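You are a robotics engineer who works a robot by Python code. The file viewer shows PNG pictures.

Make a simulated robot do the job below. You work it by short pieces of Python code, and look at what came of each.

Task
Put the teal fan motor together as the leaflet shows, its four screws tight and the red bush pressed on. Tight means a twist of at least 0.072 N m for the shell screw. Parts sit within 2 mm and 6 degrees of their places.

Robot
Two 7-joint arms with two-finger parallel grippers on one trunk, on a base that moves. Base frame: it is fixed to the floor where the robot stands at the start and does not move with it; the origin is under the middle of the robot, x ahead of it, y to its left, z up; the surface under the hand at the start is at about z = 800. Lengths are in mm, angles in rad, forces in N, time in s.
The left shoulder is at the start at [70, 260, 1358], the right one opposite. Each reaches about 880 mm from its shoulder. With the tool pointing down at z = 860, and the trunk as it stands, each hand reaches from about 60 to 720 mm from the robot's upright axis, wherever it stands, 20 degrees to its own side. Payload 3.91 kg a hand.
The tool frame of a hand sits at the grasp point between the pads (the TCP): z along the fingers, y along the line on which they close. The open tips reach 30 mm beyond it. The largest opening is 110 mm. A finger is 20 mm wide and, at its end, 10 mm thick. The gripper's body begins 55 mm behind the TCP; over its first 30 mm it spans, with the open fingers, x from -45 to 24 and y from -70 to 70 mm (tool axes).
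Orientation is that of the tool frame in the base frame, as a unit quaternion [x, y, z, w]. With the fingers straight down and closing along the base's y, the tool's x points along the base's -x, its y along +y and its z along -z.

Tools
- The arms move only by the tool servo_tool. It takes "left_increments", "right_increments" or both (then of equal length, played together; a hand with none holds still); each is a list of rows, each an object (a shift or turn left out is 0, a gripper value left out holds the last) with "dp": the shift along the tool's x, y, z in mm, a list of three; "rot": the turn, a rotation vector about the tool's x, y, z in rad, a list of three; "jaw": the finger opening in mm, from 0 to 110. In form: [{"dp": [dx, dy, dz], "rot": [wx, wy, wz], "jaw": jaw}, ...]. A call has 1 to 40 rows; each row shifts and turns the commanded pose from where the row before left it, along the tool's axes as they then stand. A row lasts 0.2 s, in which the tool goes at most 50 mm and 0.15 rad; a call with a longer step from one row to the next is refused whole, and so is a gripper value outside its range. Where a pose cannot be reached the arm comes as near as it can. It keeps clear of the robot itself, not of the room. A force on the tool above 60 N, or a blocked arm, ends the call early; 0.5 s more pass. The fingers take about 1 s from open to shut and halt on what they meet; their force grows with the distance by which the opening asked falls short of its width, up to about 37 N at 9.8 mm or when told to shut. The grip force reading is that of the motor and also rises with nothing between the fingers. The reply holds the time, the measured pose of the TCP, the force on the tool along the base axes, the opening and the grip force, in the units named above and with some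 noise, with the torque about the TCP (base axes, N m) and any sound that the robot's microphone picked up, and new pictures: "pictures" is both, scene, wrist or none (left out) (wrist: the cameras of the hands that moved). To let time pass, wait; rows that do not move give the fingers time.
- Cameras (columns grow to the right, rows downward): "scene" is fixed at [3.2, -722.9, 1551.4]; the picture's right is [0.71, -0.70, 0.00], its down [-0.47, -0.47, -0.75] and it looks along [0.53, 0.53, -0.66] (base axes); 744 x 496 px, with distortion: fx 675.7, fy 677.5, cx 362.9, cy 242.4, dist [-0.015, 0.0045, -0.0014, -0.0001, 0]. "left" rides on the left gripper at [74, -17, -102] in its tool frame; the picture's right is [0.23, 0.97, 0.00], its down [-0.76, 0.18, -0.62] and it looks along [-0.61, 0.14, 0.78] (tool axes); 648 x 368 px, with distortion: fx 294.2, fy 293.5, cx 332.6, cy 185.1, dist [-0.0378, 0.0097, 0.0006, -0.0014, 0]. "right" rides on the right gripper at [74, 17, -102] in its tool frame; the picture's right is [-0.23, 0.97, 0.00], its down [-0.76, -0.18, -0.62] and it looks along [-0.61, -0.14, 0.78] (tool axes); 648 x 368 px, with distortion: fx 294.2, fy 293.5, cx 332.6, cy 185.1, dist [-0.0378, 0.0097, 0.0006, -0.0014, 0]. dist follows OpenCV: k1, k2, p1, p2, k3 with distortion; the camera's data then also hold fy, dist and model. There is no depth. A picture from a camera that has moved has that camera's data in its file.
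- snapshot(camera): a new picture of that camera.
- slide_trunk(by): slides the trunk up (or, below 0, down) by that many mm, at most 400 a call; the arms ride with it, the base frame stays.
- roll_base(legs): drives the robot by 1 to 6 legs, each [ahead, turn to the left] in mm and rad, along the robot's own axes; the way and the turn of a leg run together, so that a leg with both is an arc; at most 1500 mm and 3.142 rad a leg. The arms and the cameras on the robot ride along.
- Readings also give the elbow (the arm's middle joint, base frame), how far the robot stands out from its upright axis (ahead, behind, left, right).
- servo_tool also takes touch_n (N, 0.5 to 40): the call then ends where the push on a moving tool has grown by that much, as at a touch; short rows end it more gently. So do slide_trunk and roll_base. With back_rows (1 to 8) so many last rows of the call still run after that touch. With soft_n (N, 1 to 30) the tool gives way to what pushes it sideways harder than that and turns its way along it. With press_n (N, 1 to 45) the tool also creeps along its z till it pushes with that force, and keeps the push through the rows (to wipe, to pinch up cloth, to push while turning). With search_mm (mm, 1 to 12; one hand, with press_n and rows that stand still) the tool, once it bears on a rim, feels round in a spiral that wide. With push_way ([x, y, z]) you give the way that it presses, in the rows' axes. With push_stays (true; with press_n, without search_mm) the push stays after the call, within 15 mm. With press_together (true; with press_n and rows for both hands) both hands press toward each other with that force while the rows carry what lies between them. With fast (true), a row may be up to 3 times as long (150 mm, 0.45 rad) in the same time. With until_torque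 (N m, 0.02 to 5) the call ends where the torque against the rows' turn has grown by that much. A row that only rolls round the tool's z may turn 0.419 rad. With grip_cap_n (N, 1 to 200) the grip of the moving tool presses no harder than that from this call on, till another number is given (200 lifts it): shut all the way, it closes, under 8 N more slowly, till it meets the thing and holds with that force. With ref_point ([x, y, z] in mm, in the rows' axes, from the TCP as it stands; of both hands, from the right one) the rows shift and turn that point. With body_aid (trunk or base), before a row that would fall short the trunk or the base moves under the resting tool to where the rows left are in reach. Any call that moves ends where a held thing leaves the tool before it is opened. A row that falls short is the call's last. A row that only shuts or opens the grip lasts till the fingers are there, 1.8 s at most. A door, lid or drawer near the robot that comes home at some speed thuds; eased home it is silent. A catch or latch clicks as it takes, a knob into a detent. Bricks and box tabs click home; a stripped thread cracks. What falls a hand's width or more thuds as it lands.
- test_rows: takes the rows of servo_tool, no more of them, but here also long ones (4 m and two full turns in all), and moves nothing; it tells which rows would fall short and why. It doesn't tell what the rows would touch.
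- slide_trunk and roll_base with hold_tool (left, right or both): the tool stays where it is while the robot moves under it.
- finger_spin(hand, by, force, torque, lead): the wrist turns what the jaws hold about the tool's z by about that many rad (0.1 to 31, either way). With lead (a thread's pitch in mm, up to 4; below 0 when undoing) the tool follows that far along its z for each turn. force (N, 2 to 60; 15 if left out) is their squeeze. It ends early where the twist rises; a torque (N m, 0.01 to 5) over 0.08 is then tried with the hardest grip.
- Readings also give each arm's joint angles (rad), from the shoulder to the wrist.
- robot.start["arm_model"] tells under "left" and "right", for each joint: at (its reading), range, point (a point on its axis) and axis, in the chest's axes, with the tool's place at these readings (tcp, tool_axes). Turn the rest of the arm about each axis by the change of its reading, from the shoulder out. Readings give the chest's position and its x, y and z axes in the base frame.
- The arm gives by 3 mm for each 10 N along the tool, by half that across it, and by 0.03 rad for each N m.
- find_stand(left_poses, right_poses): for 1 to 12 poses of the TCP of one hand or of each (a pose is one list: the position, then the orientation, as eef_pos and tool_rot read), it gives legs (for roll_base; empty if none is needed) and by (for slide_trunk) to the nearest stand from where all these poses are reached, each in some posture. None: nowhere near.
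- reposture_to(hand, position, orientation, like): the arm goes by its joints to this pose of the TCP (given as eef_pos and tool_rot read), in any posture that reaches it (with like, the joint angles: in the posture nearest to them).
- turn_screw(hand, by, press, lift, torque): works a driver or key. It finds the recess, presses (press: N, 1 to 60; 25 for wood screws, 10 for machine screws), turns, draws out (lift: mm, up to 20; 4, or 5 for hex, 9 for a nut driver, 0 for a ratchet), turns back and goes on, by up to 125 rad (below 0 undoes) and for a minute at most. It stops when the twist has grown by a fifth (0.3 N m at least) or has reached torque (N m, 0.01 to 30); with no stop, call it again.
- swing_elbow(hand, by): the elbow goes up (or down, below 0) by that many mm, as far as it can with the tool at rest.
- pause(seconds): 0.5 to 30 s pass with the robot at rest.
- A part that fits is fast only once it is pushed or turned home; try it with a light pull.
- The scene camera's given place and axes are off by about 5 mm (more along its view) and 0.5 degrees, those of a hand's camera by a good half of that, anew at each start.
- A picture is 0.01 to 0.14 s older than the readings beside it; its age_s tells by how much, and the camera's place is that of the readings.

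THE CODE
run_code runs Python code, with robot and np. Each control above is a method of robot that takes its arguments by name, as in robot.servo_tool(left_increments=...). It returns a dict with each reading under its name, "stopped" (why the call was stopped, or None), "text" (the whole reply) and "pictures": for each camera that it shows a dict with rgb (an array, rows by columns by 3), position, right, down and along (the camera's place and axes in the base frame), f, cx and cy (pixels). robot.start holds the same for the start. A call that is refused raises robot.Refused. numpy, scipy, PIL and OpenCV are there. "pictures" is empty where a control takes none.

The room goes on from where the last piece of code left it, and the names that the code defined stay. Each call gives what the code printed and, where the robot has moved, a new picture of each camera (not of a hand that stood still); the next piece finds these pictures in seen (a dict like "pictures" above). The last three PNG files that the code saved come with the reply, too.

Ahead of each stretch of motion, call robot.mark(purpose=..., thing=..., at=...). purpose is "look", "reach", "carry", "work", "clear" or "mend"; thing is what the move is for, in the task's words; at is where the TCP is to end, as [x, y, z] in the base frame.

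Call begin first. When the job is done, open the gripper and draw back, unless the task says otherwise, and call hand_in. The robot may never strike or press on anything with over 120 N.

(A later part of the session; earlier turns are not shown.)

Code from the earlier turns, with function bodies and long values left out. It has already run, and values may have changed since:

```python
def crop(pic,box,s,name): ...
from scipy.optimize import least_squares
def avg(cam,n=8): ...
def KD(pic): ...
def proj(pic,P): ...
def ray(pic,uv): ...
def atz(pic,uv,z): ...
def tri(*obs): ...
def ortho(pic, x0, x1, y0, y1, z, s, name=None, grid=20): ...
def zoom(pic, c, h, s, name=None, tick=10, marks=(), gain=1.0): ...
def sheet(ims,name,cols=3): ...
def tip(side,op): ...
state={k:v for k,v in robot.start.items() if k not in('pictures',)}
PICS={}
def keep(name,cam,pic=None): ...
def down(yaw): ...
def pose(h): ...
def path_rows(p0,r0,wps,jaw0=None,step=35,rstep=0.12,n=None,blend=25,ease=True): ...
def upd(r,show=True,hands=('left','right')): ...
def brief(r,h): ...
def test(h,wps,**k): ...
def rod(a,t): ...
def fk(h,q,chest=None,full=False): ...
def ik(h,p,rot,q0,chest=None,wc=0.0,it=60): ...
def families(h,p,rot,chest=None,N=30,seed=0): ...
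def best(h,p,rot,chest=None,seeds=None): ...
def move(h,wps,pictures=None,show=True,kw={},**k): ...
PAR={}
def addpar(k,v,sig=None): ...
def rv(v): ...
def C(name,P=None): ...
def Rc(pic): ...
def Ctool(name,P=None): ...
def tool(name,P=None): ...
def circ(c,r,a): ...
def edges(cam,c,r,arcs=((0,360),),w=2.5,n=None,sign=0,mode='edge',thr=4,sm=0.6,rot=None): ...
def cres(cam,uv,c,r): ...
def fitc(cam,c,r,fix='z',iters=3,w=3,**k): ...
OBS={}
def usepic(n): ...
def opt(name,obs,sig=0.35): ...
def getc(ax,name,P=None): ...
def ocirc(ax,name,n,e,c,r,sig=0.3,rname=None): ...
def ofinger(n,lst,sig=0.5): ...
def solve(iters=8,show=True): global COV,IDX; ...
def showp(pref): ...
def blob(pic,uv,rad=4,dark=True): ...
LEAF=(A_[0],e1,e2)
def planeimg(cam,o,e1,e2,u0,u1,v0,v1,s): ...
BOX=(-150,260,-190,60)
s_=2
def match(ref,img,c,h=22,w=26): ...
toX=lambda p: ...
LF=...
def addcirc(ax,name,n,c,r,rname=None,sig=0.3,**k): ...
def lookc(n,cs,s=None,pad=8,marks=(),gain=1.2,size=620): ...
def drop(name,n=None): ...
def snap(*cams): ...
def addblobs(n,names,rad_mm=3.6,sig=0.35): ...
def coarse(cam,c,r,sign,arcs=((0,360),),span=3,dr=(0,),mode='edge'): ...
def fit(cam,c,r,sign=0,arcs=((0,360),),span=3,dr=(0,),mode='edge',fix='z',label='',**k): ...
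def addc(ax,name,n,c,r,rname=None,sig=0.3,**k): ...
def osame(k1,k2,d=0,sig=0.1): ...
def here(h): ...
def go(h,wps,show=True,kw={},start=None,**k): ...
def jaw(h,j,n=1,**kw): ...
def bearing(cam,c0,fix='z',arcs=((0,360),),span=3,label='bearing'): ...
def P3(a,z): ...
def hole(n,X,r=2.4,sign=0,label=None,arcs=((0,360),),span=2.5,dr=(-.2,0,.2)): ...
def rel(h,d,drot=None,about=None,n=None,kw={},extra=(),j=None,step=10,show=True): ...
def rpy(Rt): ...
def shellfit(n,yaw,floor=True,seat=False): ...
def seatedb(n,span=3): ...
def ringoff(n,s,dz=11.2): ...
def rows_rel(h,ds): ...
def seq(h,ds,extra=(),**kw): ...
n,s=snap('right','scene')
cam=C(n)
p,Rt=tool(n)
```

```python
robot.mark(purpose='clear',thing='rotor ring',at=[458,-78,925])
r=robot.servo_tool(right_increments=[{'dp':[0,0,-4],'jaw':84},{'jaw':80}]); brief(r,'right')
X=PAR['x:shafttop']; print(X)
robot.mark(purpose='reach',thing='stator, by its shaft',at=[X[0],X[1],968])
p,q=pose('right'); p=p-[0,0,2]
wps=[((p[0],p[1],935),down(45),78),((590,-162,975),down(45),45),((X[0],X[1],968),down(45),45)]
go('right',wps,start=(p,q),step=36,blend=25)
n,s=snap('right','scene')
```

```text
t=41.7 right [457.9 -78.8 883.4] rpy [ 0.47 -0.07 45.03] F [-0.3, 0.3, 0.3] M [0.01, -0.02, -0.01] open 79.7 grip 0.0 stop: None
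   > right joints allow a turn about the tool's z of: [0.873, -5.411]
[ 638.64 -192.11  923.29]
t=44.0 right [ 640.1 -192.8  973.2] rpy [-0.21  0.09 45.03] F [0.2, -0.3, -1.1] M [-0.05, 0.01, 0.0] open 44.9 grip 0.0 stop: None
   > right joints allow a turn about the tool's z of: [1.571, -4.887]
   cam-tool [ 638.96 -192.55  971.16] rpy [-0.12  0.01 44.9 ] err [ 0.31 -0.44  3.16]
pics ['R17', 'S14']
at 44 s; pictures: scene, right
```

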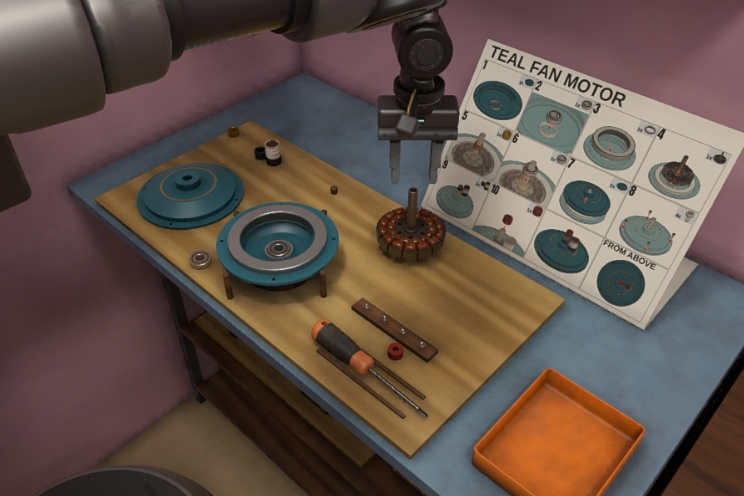

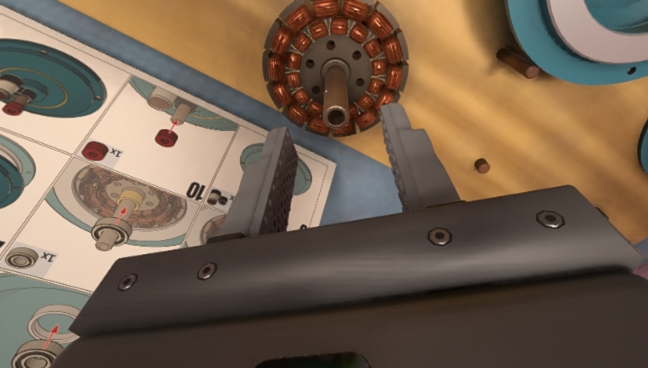

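```python
addblobs(n,['sh0','sh1','sh2','sh3','sh4'],rad_mm=3.0)
solve(show=False)
im=planeimg(C(n),*LEAF,*BOX,s_); ref=planeimg(C('S1'),*LEAF,*BOX,s_)
for k,c in LF.items():
    if 'x:'+k in PAR and k!='l5':
        pp,sc=match(ref,im,c)
        if sc>0.92: opt(k,{n:proj(C(n),toX(pp))},0.35); print(k,end=' ')
c1,r1,e=fit(C(n),PAR['x:shafttop'],5,sign=1,span=3,dr=(-.5,0,.5),label='bore of shaft')
opt('shafttop',{n:proj(C(n),c1)},0.4)
solve(); showp(('x:sh','c:','m:r','p:'+n)); p,Rt=tool(n); print(p,rpy(Rt))
Hh=np.array([PAR['x:sh%d'%i] for i in range(5)])
sc=least_squares(lambda x:np.linalg.norm(Hh[:,:2]-x[:2],axis=1)-x[2],[638,-192,20]).x; print('hole circle',sc,Hh[:,2].mean())
def scene_shell(s,z=862.2):
    cam=C(s); H_=[]
    for i in range(4):
        uv=proj(cam,PAR['x:h%d'%i]); H_.append(atz(cam,blob(PICS[s],uv,3),z))
    H_=np.array(H_); print(H_[:,:2].round(1).tolist())
    c,r,e=fit(cam,P3(PAR['a:shell'],z),93.7,arcs=((-50,15),(70,130)),span=2,label='rim'); return H_,c
H_,c_=scene_shell(s); H1_,c1_=scene_shell('S1')
c2,r2,e2_=fit(C(s),P3(c_,872.3),75.3,sign=(-1,0,0),arcs=((-50,130),),span=2,fix='xy',label='ring out')
c3,r3,e3_=fit(C(s),P3(c_,872.3),56.7,sign=(1,0,0),arcs=((140,310),),span=2,fix='xy',label='ring in')
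sheet([zoom(PICS[s],(278,245),(70,50),8,marks=[e2_,e3_],gain=1.3),zoom(PICS[n],(336,70),(80,70),5.7,marks=[e],gain=1.3)],'a.png',1)
```

```text
sh0 [360.48  82.16] [359.66  81.53]
sh1 [357.13  55.16] [356.47  54.55]
sh2 [330.94  45.04] [330.62  44.29]
sh3 [309.98  63.86] [309.6   62.88]
sh4 [316.02  89.77] [315.4  89.3]
l1 l2 l3 l4 l6 l9 bore of shaft [ 639.01 -192.68  923.27] r 4.97 rms 0.41 n 32
cost 138.7 it 2
large: []
c:scene [ 2.99  2.01  0.47  0.04  0.05 -0.07] +- [2.02 2.29 1.98 0.12 0.1  0.08]
c:left [-0.43 -1.38  1.43  0.   -0.12  0.13] +- [1.54 1.54 1.52 0.21 0.19 0.14]
c:right [-2.11  2.22  1.05  0.15  0.13 -0.01] +- [0.46 0.58 0.9  0.1  0.08 0.07]
m:right [-3.12 -2.09 -0.71  0.11  0.13  0.18] +- [0.47 0.28 0.82 0.11 0.09 0.08]
x:shafttop [ 639.17 -192.43  922.85] +- [0.63 0.5  1.02]
x:sh0 [ 635.42 -172.15  845.04] +- [0.62 0.48 1.04]
x:sh1 [ 620.07 -185.82  845.12] +- [0.6  0.48 1.03]
x:sh2 [ 624.21 -205.9   845.26] +- [0.6  0.48 1.03]
x:sh3 [ 643.9  -212.43  844.82] +- [0.72 0.53 1.31]
x:sh4 [ 659.07 -198.58  845.42] +- [0.79 0.56 1.38]
p:R17 [-0.1   0.32  1.06 -0.01 -0.03  0.03] +- [0.46 0.47 0.47 0.07 0.07 0.06]
[ 638.95 -192.19  972.36] [-0.15 -0.01 44.94]
hole circle [ 639.56 -192.3    20.54] 845.1319109739852
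[[519.7, -12.8], [521.7, -136.8], [400.2, -140.7], [396.3, -19.2]]
rim [459.17 -78.29 862.2 ] r 93.87 rms 0.14 n 41
[[517.3, -15.2], [521.1, -136.8], [399.5, -140.8], [395.6, -19.3]]
rim [458.35 -78.26 862.2 ] r 93.86 rms 0.14 n 41
ring out [458.25 -79.21 871.79] r 75.62 rms 0.10 n 60
ring in [458.25 -80.29 873.03] r 57.31 rms 0.19 n 57
at 44 s; pictures: a.png
```

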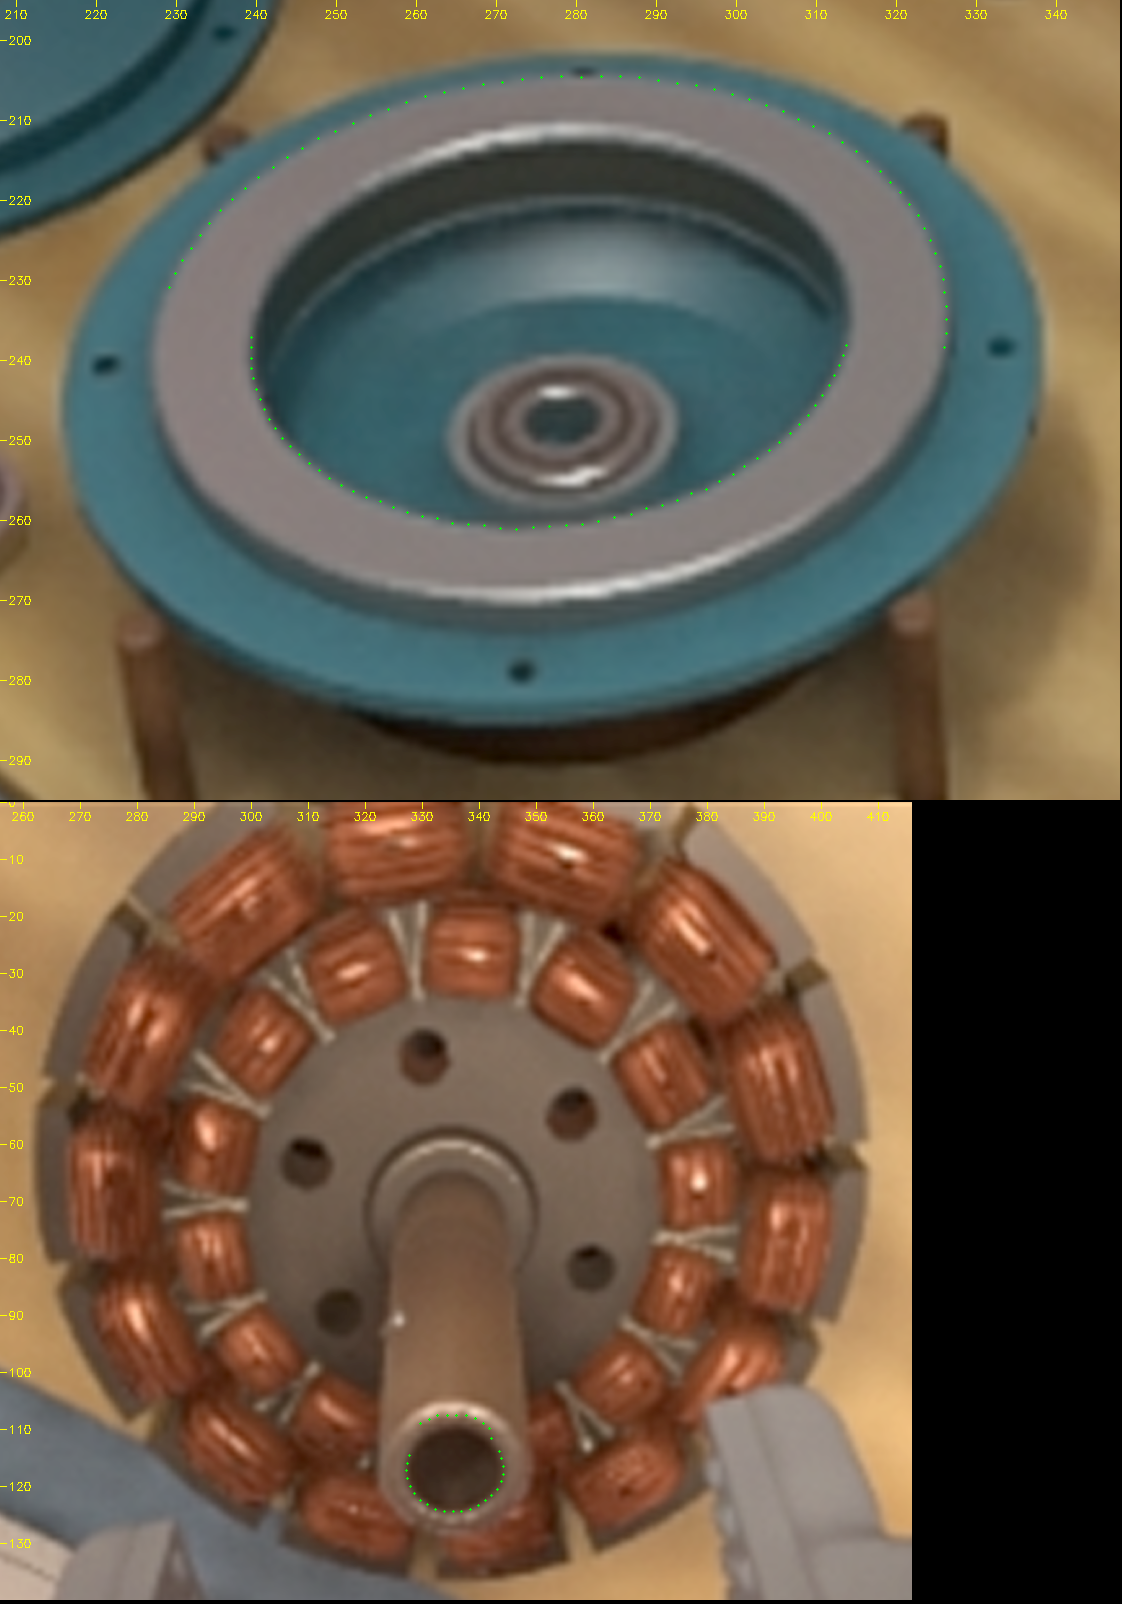

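```python
robot.mark(purpose='reach',thing='stator, by its shaft',at=[639.4,-192.3,906])
rel('right',np.array([639.4,-192.3,907])-p,drot=(0.1,0,0),step=22,j=32)
n=snap('right'); addblobs(n,['sh1','sh2','sh3'],rad_mm=3.0); solve(show=False); p,Rt=tool(n); print(p,rpy(Rt))
```

```text
t=45.4 right [ 639.1 -192.4  904.7] rpy [-0.17  0.19 45.03] F [0.0, 0.0, 0.0] M [-0.03, 0.01, 0.0] open 32.1 grip 0.0 stop: None
   > right joints allow a turn about the tool's z of: [1.92, -4.887]
   moved [ -1.    0.4 -68.5]
pics ['R18']
sh1 [360.67  84.32] [362.46  87.14]
sh2 [326.06  71.5 ] [328.33  74.13]
sh3 [298.61  94.67] [300.78  97.79]
[ 638.74 -191.47  904.96] [-0.13  0.05 45.03]
at 45 s; pictures: scene, right
```

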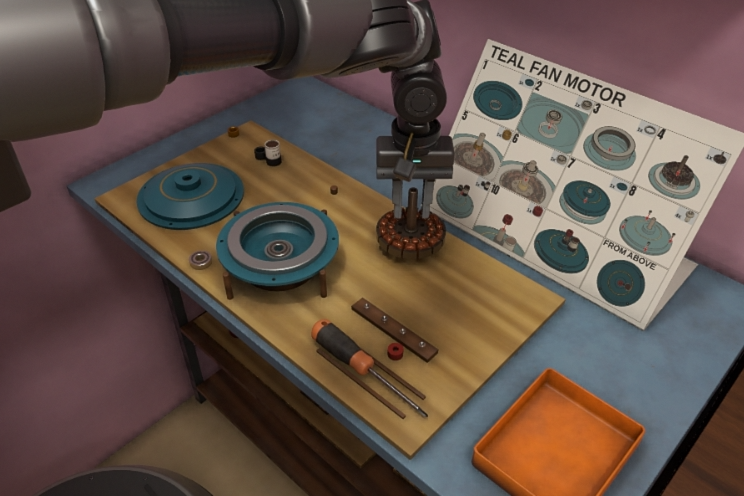

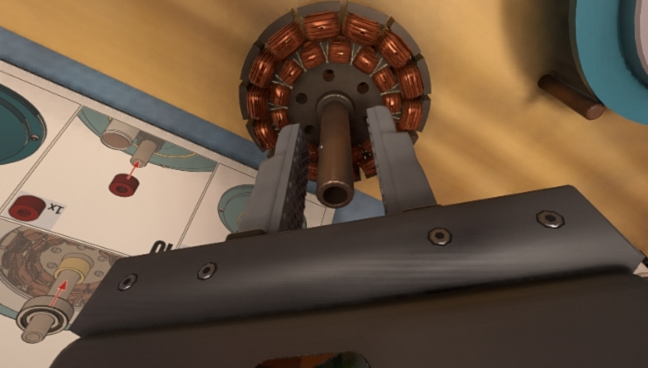

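```python
jaw('right',0)
n0=snap('right')
robot.mark(purpose='carry',thing='stator to the lower shell',at=[459.2,-77.8,965])
rel('right',(0,0,45),step=12,extra=[{}],kw=dict(touch_n=35))
n,s=snap('right','scene')
sheet([zoom(PICS[n0],(336,110),(110,110),4,gain=1.3),zoom(PICS[n],(336,110),(110,110),4,gain=1.3),zoom(PICS[s],(412,225),(55,55),8,gain=1.5)],'a.png',2)
```

```text
t=46.2 right [ 639.5 -194.3  905.8] rpy [-0.06  0.15 45.03] F [1.6, -0.3, 0.2] M [0.01, 0.04, 0.06] open 14.6 grip 36.5 stop: None
   > right joints allow a turn about the tool's z of: [1.92, -4.887]
pics ['R19']
t=49.2 right [ 638.8 -191.3  950.3] rpy [-0.06  0.15 45.03] F [0.1, -0.9, -9.4] M [0.02, -0.01, -0.03] open 14.6 grip 37.2 stop: None
   > right joints allow a turn about the tool's z of: [1.745, -4.887]
   moved [-0.7  3.  44.5]
pics ['R20', 'S15']
at 49 s; pictures: scene, right, a.png
```

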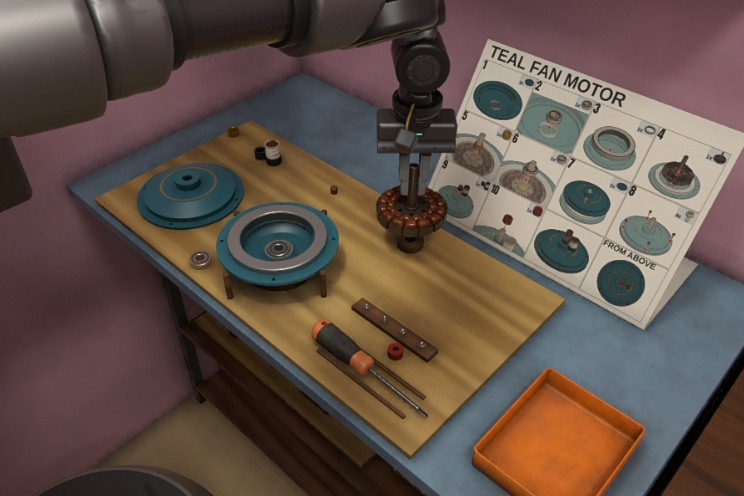

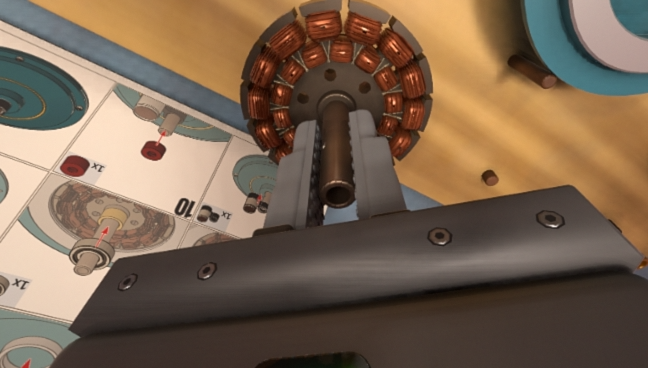

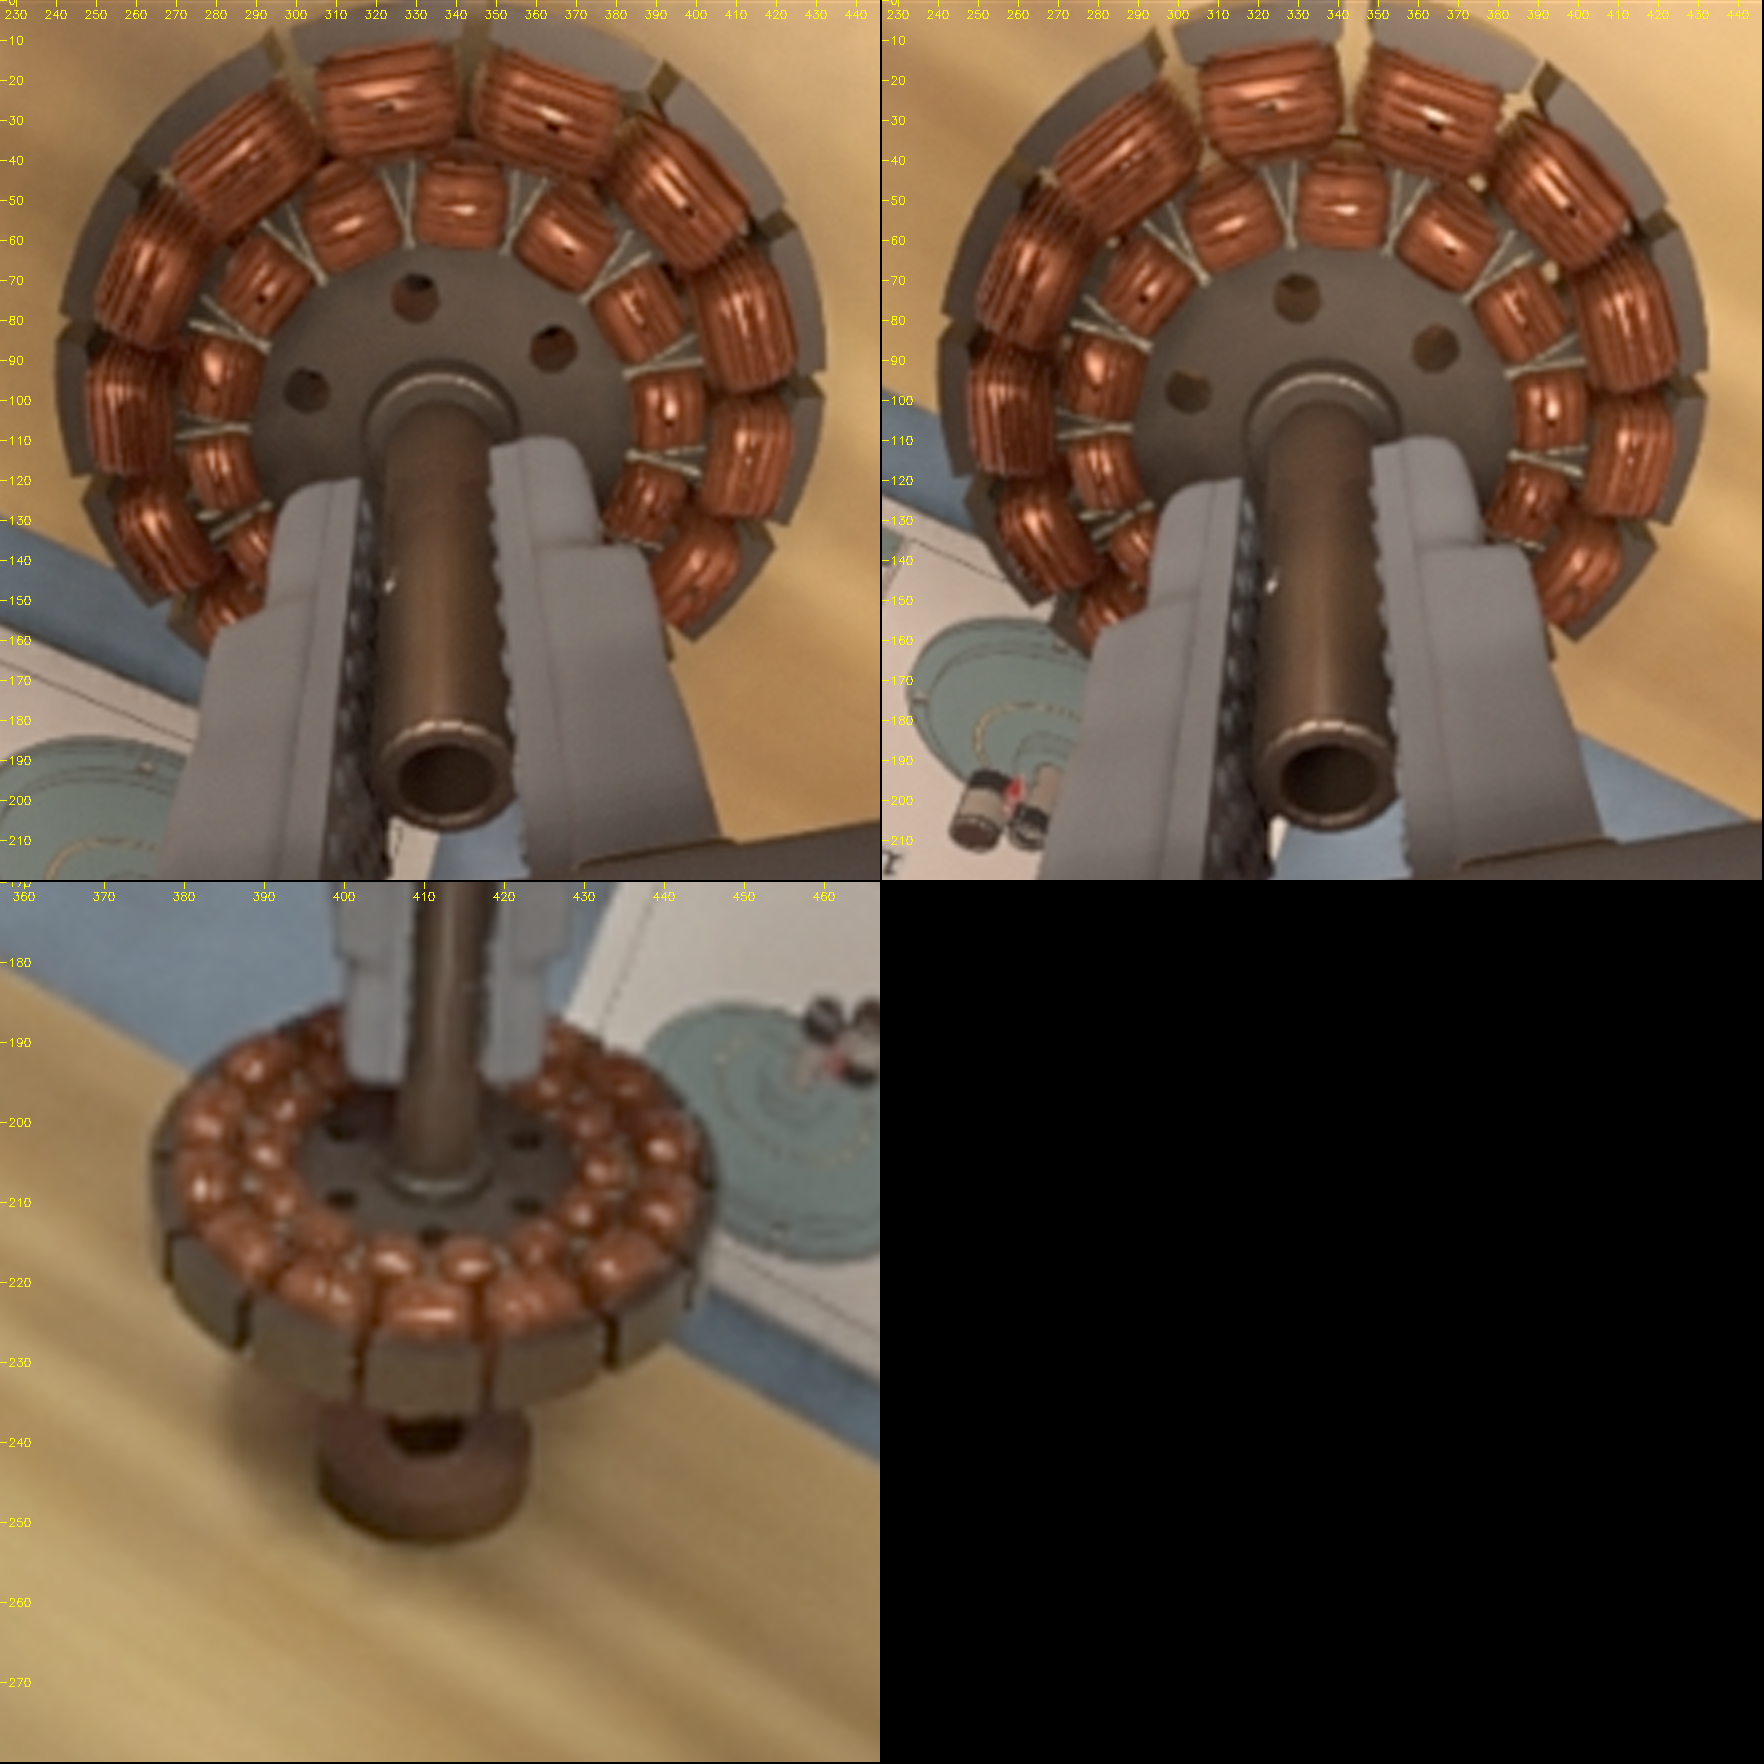

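```python
p,q=pose('right'); A=np.array([459.2,-77.8])
wps=[((625,-183,992),down(45)),((A[0]+12,A[1]-8,990),down(45)),((A[0],A[1],980),down(45)),((A[0],A[1],959),down(45))]
go('right',wps,start=(p,q),step=26,blend=22)
n,s=snap('right','scene')
```

```text
t=52.2 right [460.2 -79.9 957.2] rpy [-0.06  0.15 45.03] F [0.0, 0.3, -10.8] M [0.03, 0.0, -0.01] open 14.6 grip 37.0 stop: None
   > right joints allow a turn about the tool's z of: [0.698, -5.585]
   cam-tool [459.86 -80.45 957.62] rpy [-0.2   0.12 45.  ] err [ 0.66 -2.65 -1.38]
pics ['R21', 'S16']
at 52 s; pictures: scene, right
```

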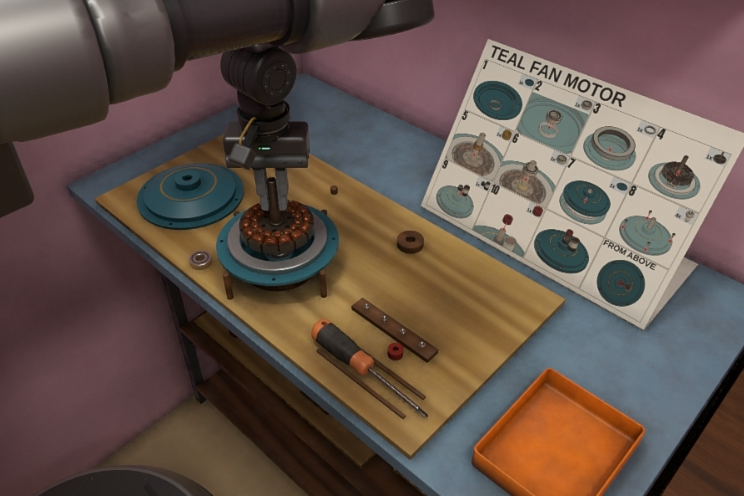

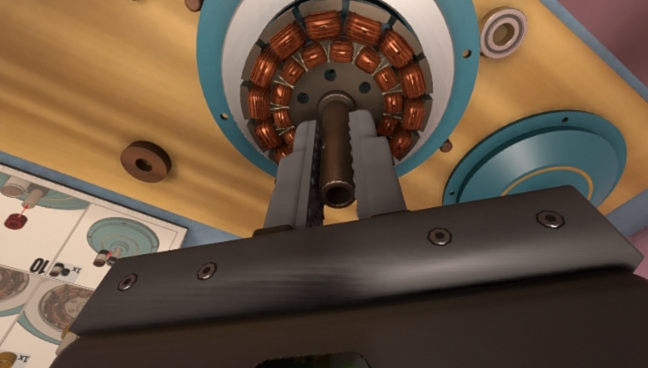

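```python
def shellobs(ax,n,arcs,holes=(),A0=None,sign=(1,0,-0.5),span=3,hz=None):
    cam=C(n); A0=PAR['a:'+ax] if 'a:'+ax in PAR else A0; z=PAR['z:rimout'][0]; ms=[]
    if arcs:
        c,r,e=fit(cam,P3(A0,z),93.7,sign=sign,arcs=arcs,span=span,dr=(-.6,0,.6),label='rim '+n); ocirc(ax,'rimout',n,e,c,r); ms.append(e); A0=c[:2]
    addpar('y:'+ax,[PAR['y:shell'][0]])
    for i in holes:
        a=PAR['y:'+ax][0]-i*np.pi/2; X=P3(A0+PAR['r:bolt'][0]*np.array([np.cos(a),np.sin(a)]),z)
        if cam['cam']=='scene': uv=blob(PICS[n],proj(cam,X),3); sg=0.2
        else:
            c,r,e=fit(cam,X,2.7,sign=0,span=1.5,thr=2,label=None,fix='zr'); uv=proj(cam,c); ms.append(e); sg=0.4
        def f(P,i=i,uv=uv,sg=sg):
            a=P['y:'+ax][0]-i*np.pi/2; return (proj(C(n,P),np.r_[P['a:'+ax]+P['r:bolt'][0]*np.array([np.cos(a),np.sin(a)]),P['z:rimout']])-uv)/sg
        OBS['hole%d'%i,n]=(f,usepic(n)+['a:'+ax,'y:'+ax,'r:bolt','z:rimout'])
    return ms
addpar('y:shell',[np.radians(46.85)]); addpar('r:bolt',[85.9])
shellobs('shellB','S14',((-50,15),(70,130)),(1,2,3),A0=np.array([459.2,-78]),sign=0)
ms=shellobs('shellB',n,((75,175),(280,375)),(1,3))
solve(); showp(('a:shell','y:','r:bolt','z:rimout','p:'+n))
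p,Rt=tool(n); print('tool',p,rpy(Rt))
def stator_in_tool(n,z=60.3):
    t=Ctool(n); us=[blob(PICS[n],u,8) for u in[(364.5,87),(329.7,74.4),(302.6,97.6)]]
    X=atz(t,us,z); sc=least_squares(lambda x:np.linalg.norm(X[:,:2]-x[:2],axis=1)-x[2],[0,0,20]).x
    c,r,e=fit(t,[0,0,z],54.5,sign=0,arcs=((-80,80),),span=2,dr=(-1,0,1),label='stator edge (tool)')
    c2,r2,e2=fit(t,[0,0,z-77.7],5,sign=1,span=2,dr=(-.3,0,.3),label='shaft top (tool)')
    print('holes',sc); return sc
for k in('R19',n): stator_in_tool(k)
print('R19 tool',tool('R19')[0])
sheet([zoom(PICS[n],(336,105),(160,110),5,gain=1.3,marks=ms,tick=20)],'a.png',1)
```

```text
rim S14 [459.29 -78.08 862.03] r 93.89 rms 0.14 n 41
rim R21 [459.3  -79.97 862.03] r 93.67 rms 0.10 n 48
cost 157.8 it 2
large: []
a:shell [458.56 -78.21] +- [0.51 0.47]
z:rimout [861.94] +- [0.94]
p:R21 [-0.03  1.37  0.32  0.06  0.03  0.01] +- [0.47 0.47 0.39 0.07 0.07 0.08]
r:bolt [85.93] +- [0.21]
a:shellB [459.24 -78.32] +- [0.54 0.5 ]
y:shellB [0.82] +- [0.]
tool [459.76 -79.04 957.98] [-0.13  0.11 45.02]
stator edge (tool) [-0.71 -0.03 60.3 ] r 56.02 rms 0.11 n 38
shaft top (tool) [ -0.83  -0.12 -17.4 ] r 4.61 rms 0.21 n 44
holes [-0.21 -0.09 20.49]
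stator edge (tool) [ 0.73  0.13 60.3 ] r 55.46 rms 0.61 n 37
shaft top (tool) [ -2.04   0.4  -17.4 ] r 5.71 rms 0.37 n 37
holes [-0.66 -0.17 20.74]
R19 tool [ 640.07 -191.96  905.35]
at 52 s; pictures: a.png
```

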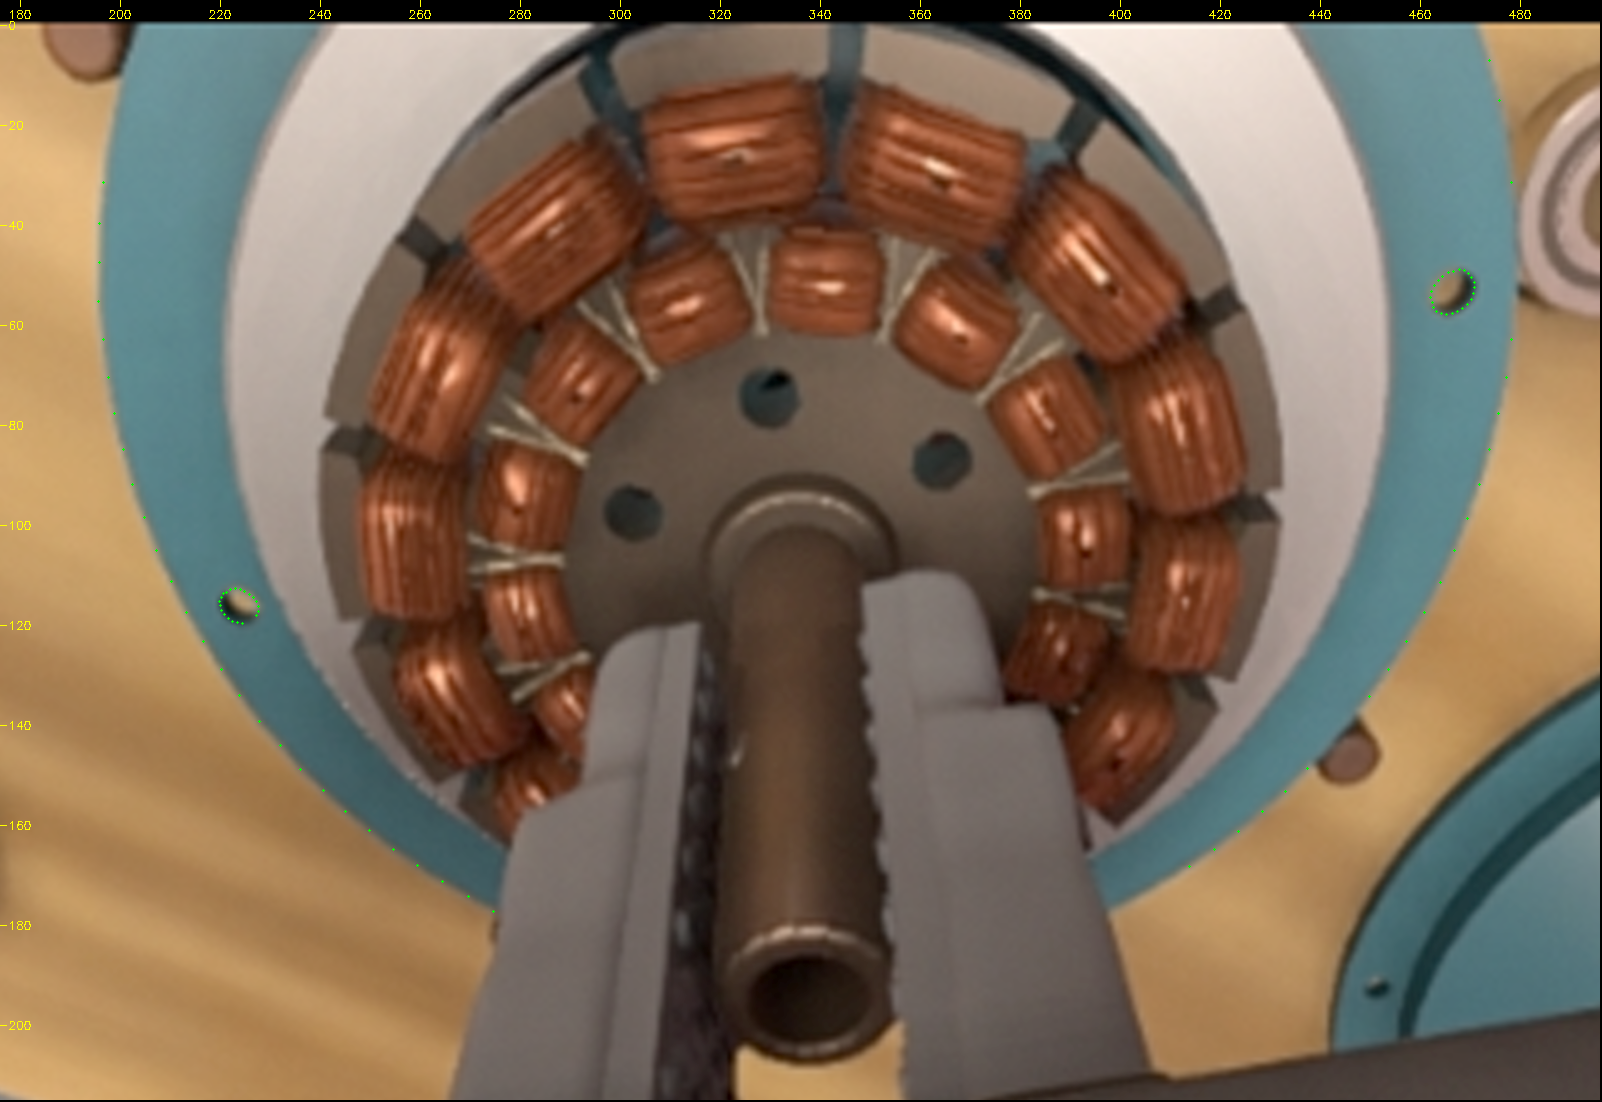

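```python
robot.mark(purpose='carry',thing='stator into the ring and lower bearing',at=[458.9,-78.5,932])
seq('right',[(-0.9,0.5,-2)]+[(0,0,-2.5)]*12,touch_n=8)
n,s=snap('right','scene')
def shellnow(n,arcs=((75,170),(285,370)),A0=None):
    c,r,e=fit(C(n),P3(A0 if A0 is not None else PAR['a:shellB'],PAR['z:rimout'][0]),93.7,sign=(1,0,-0.5),arcs=arcs,span=3,dr=(-.6,0,.6),label=None)
    c,r,e,rms=fitc(C(n),c,PAR['r:rimout'][0],fix='r',sign=(1,0,-0.5),arcs=arcs,w=2.5)
    print('shell in',n,c,'rms %.2f'%rms,len(e)); return c,e
c,e=shellnow(n); p,Rt=tool(n); print('stator',p+Rt@[-0.6,-0.1,60.3],rpy(Rt))
```

```text
t=55.2 right [459.2 -78.7 927.4] rpy [-0.17  0.19 45.03] F [0.5, -0.3, -7.6] M [-0.06, -0.01, -0.03] open 14.6 grip 36.4 stop: None
   > right joints allow a turn about the tool's z of: [0.698, -5.411]
   moved [ -1.    1.2 -29.8]
pics ['R22', 'S17']
shell in R22 [460.69 -78.65 862.54] rms 0.09 51
stator [460.58 -78.99 868.02] [-0.11  0.14 44.9 ]
at 55 s; pictures: scene, right
```

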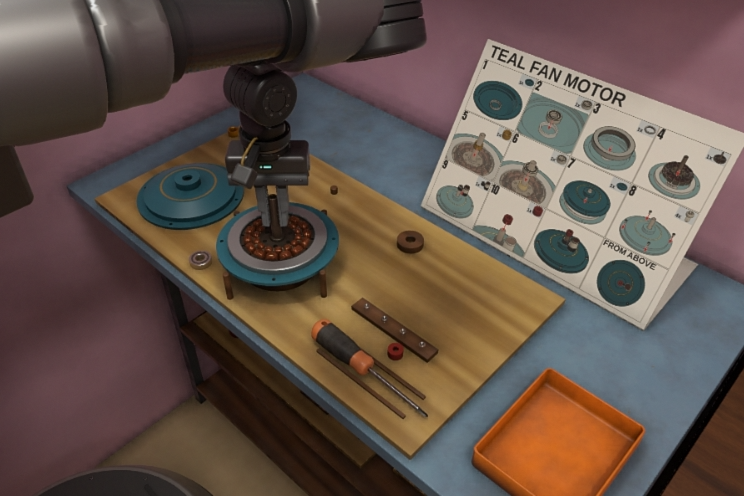

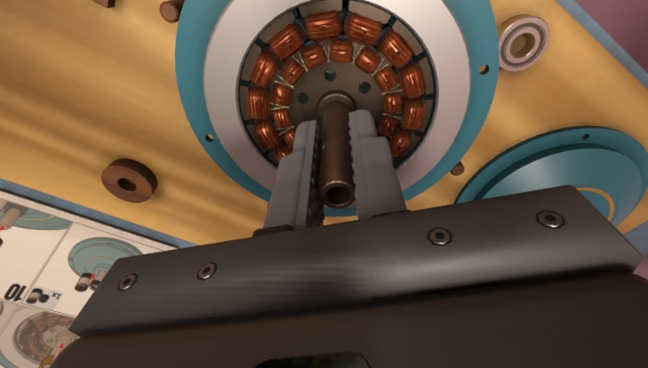

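```python
seq('right',[(0,0,-1.3)]*5,touch_n=12,extra=[{},{}])
n,s=snap('right','scene'); c,e=shellnow(n); p,Rt=tool(n); print('stator',p+Rt@[-0.6,-0.1,60.3],rpy(Rt))
sheet([zoom(PICS[n],(336,105),(170,110),4.5,gain=1.3,tick=20),zoom(PICS[s],(278,240),(70,50),8,gain=1.3)],'a.png',1)
```

```text
t=56.7 right [458.9 -78.8 927.4] rpy [-0.21  0.09 45.03] F [0.1, 0.2, -8.6] M [-0.01, -0.01, 0.0] open 14.6 grip 36.6 stop: stopped in row 5 (right hand): the force on the tool changed by as much as was asked; the commanded pose now lies on the row's line, as far along as the tool got
   > right joints allow a turn about the tool's z of: [0.698, -5.411]
   > stopped in row 5 (right hand): the force on the tool changed by as much as was asked; the commanded pose now lies on the row's line, as far along as the tool got
   moved [-0.3 -0.1  0. ]
pics ['R23', 'S18']
shell in R23 [460.77 -78.61 862.58] rms 0.08 51
stator [460.37 -78.89 868.04] [-0.12  0.04 44.93]
at 57 s; pictures: scene, a.png
```

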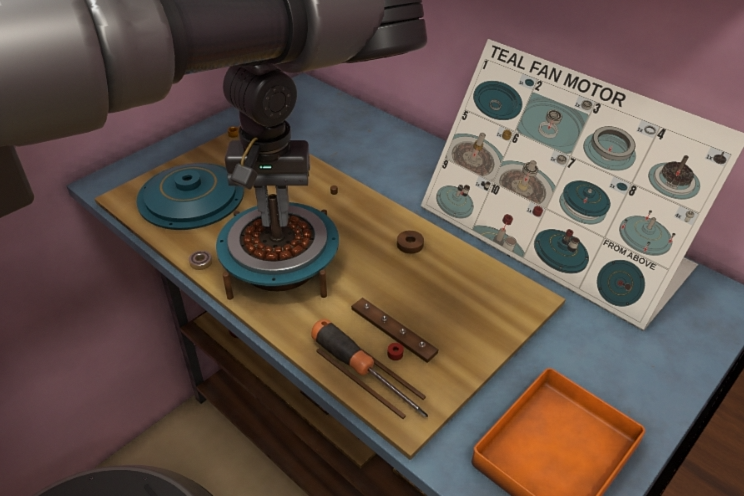

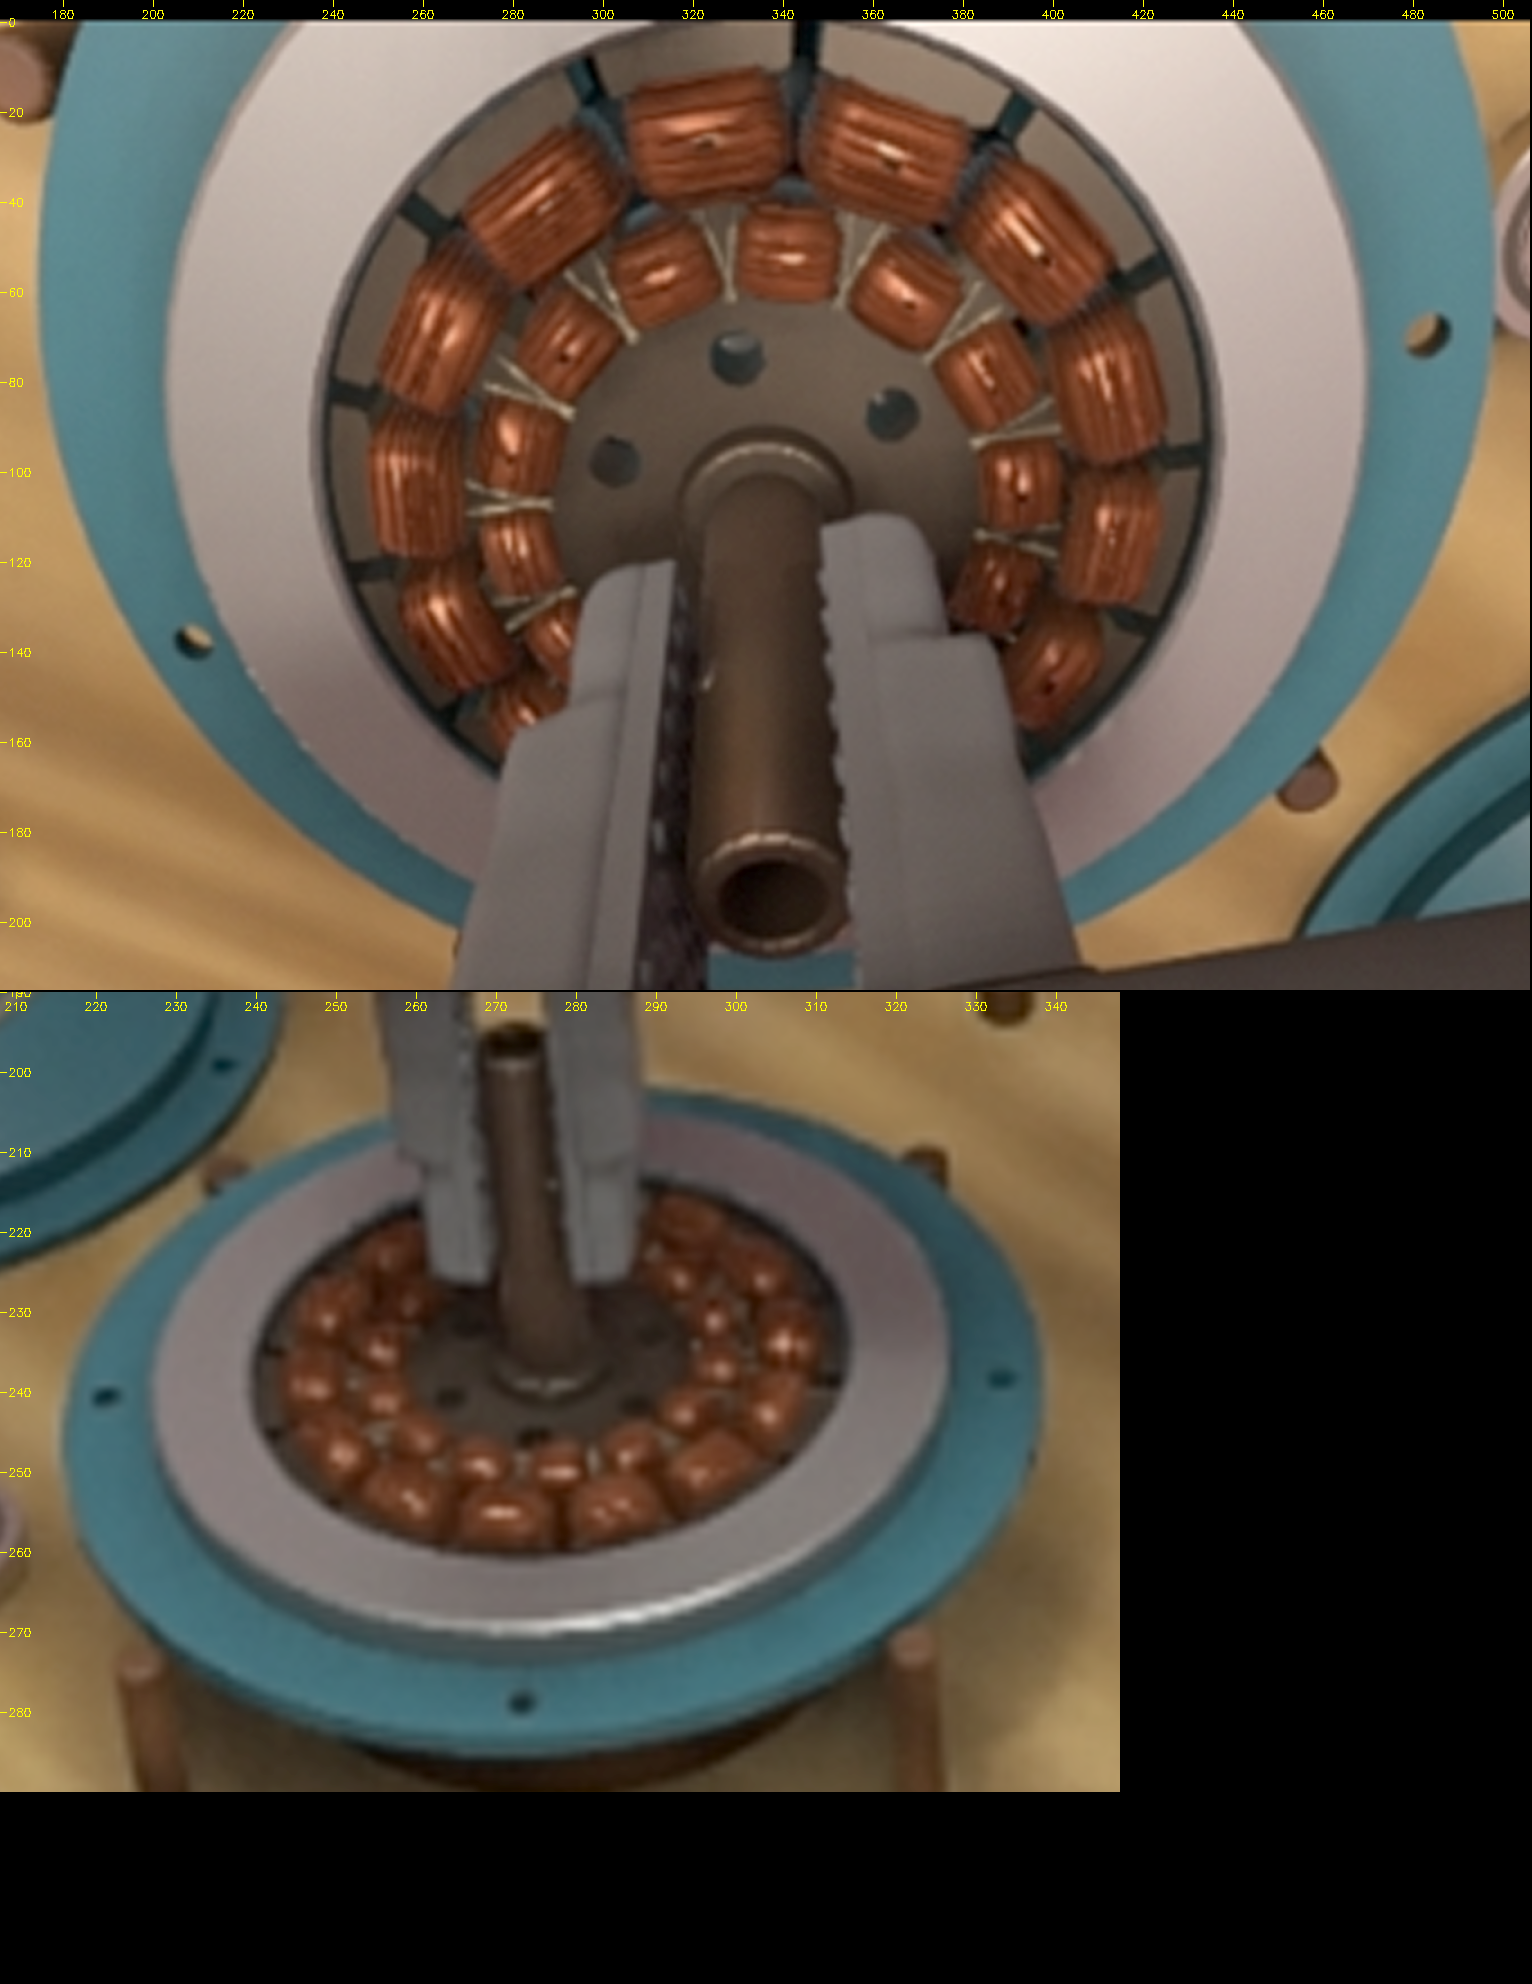

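```python
cs=C('S1')
SC=[atz(cs,u,819) for u in[(366.6,305.8),(384.3,317.8),(402.7,330.5),(421.7,343.7)]]; print(np.array(SC))
robot.mark(purpose='clear',thing='stator',at=[SC[0][0],SC[0][1]-40,965])
p,q=pose('right')
jaw('right',34)
wps=[((p[0]-3,p[1]-3,990),down(45),34),((470,-200,990),down(60),22),((SC[0][0],SC[0][1]-40,965),down(70),22)]
go('right',wps,start=(p,q),step=36,blend=25)
n,s=snap('right','scene')
print('table corners',atz(cs,[(303,70),(68,187)],800))
for y in(0,-30,-60):
    b=best('left',(634,280,900),down(y),None,[[1.3,0.2,-1.85,0.7,-1.1,0.1,1.5]]); print(y,b)
q0=np.array(state['left_joint angles']); q1=b[0]
for t in np.linspace(0,1,9):
    pp,Rr,pts,axs=fk('left',q0+(q1-q0)*t,full=True); print('%.2f'%t,pp.round(),pts[3].round(),Rr[:,2])
```

```text
[[ 487.35 -244.87  819.  ]
 [ 488.86 -279.58  819.  ]
 [ 490.07 -314.69  819.  ]
 [ 491.15 -349.72  819.  ]]
t=57.9 right [458.4 -79.2 927.9] rpy [-0.21  0.09 45.03] F [0.9, -1.0, -0.7] M [0.0, -0.05, 0.04] open 33.8 grip 0.0 stop: None
   > right joints allow a turn about the tool's z of: [0.698, -5.411]
t=60.5 right [ 486.1 -284.7  963.5] rpy [-0.01 -0.41 70.21] F [-0.4, 0.2, 0.2] M [0.03, 0.01, 0.0] open 21.5 grip 0.0 stop: None
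   > right joints allow a turn about the tool's z of: [1.571, -4.538]
   cam-tool [ 487.03 -285.    964.2 ] rpy [ 0.02 -0.43 70.26] err [-0.32 -0.14 -0.8 ]
pics ['R24', 'S19']
table corners [[923.13 403.03 800.  ]
 [318.48 365.44 800.  ]]
0 (array([ 1.33,  0.31, -1.84,  0.77, -1.17,  0.08,  2.08]), np.float64(0.29751196860822504), array([ 426.18,  346.14, 1255.48]))
-30 (array([ 1.35,  0.3 , -1.91,  0.79, -1.13,  0.13,  1.6 ]), np.float64(0.335441483114429), array([ 427.7 ,  345.94, 1261.13]))
-60 (array([ 1.36,  0.3 , -1.94,  0.8 , -1.12,  0.14,  1.1 ]), np.float64(0.34958391787001086), array([ 428.24,  345.81, 1263.17]))
0.00 [ 617.  215. 1098.] [ 407.  129. 1463.] [ 0. -0. -1.]
0.12 [ 674.  487. 1244.] [ 423.  170. 1455.] [ 0.22  0.62 -0.76]
0.25 [ 643.  626. 1502.] [ 432.  203. 1446.] [ 0.18  0.98 -0.12]
0.38 [ 601.  556. 1756.] [ 438.  229. 1433.] [0.08 0.79 0.6 ]
0.50 [ 614.  321. 1869.] [ 443.  248. 1414.] [0.1  0.15 0.98]
0.62 [ 686.   65. 1759.] [ 447.  265. 1385.] [ 0.27 -0.57  0.77]
0.75 [ 754.  -57. 1462.] [ 448.  285. 1348.] [ 0.41 -0.91  0.08]
0.88 [ 744.   30. 1120.] [ 442.  311. 1306.] [ 0.33 -0.66 -0.68]
1.00 [634. 280. 900.] [ 428.  346. 1263.] [ 0. -0. -1.]
at 60 s; pictures: scene, right
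```

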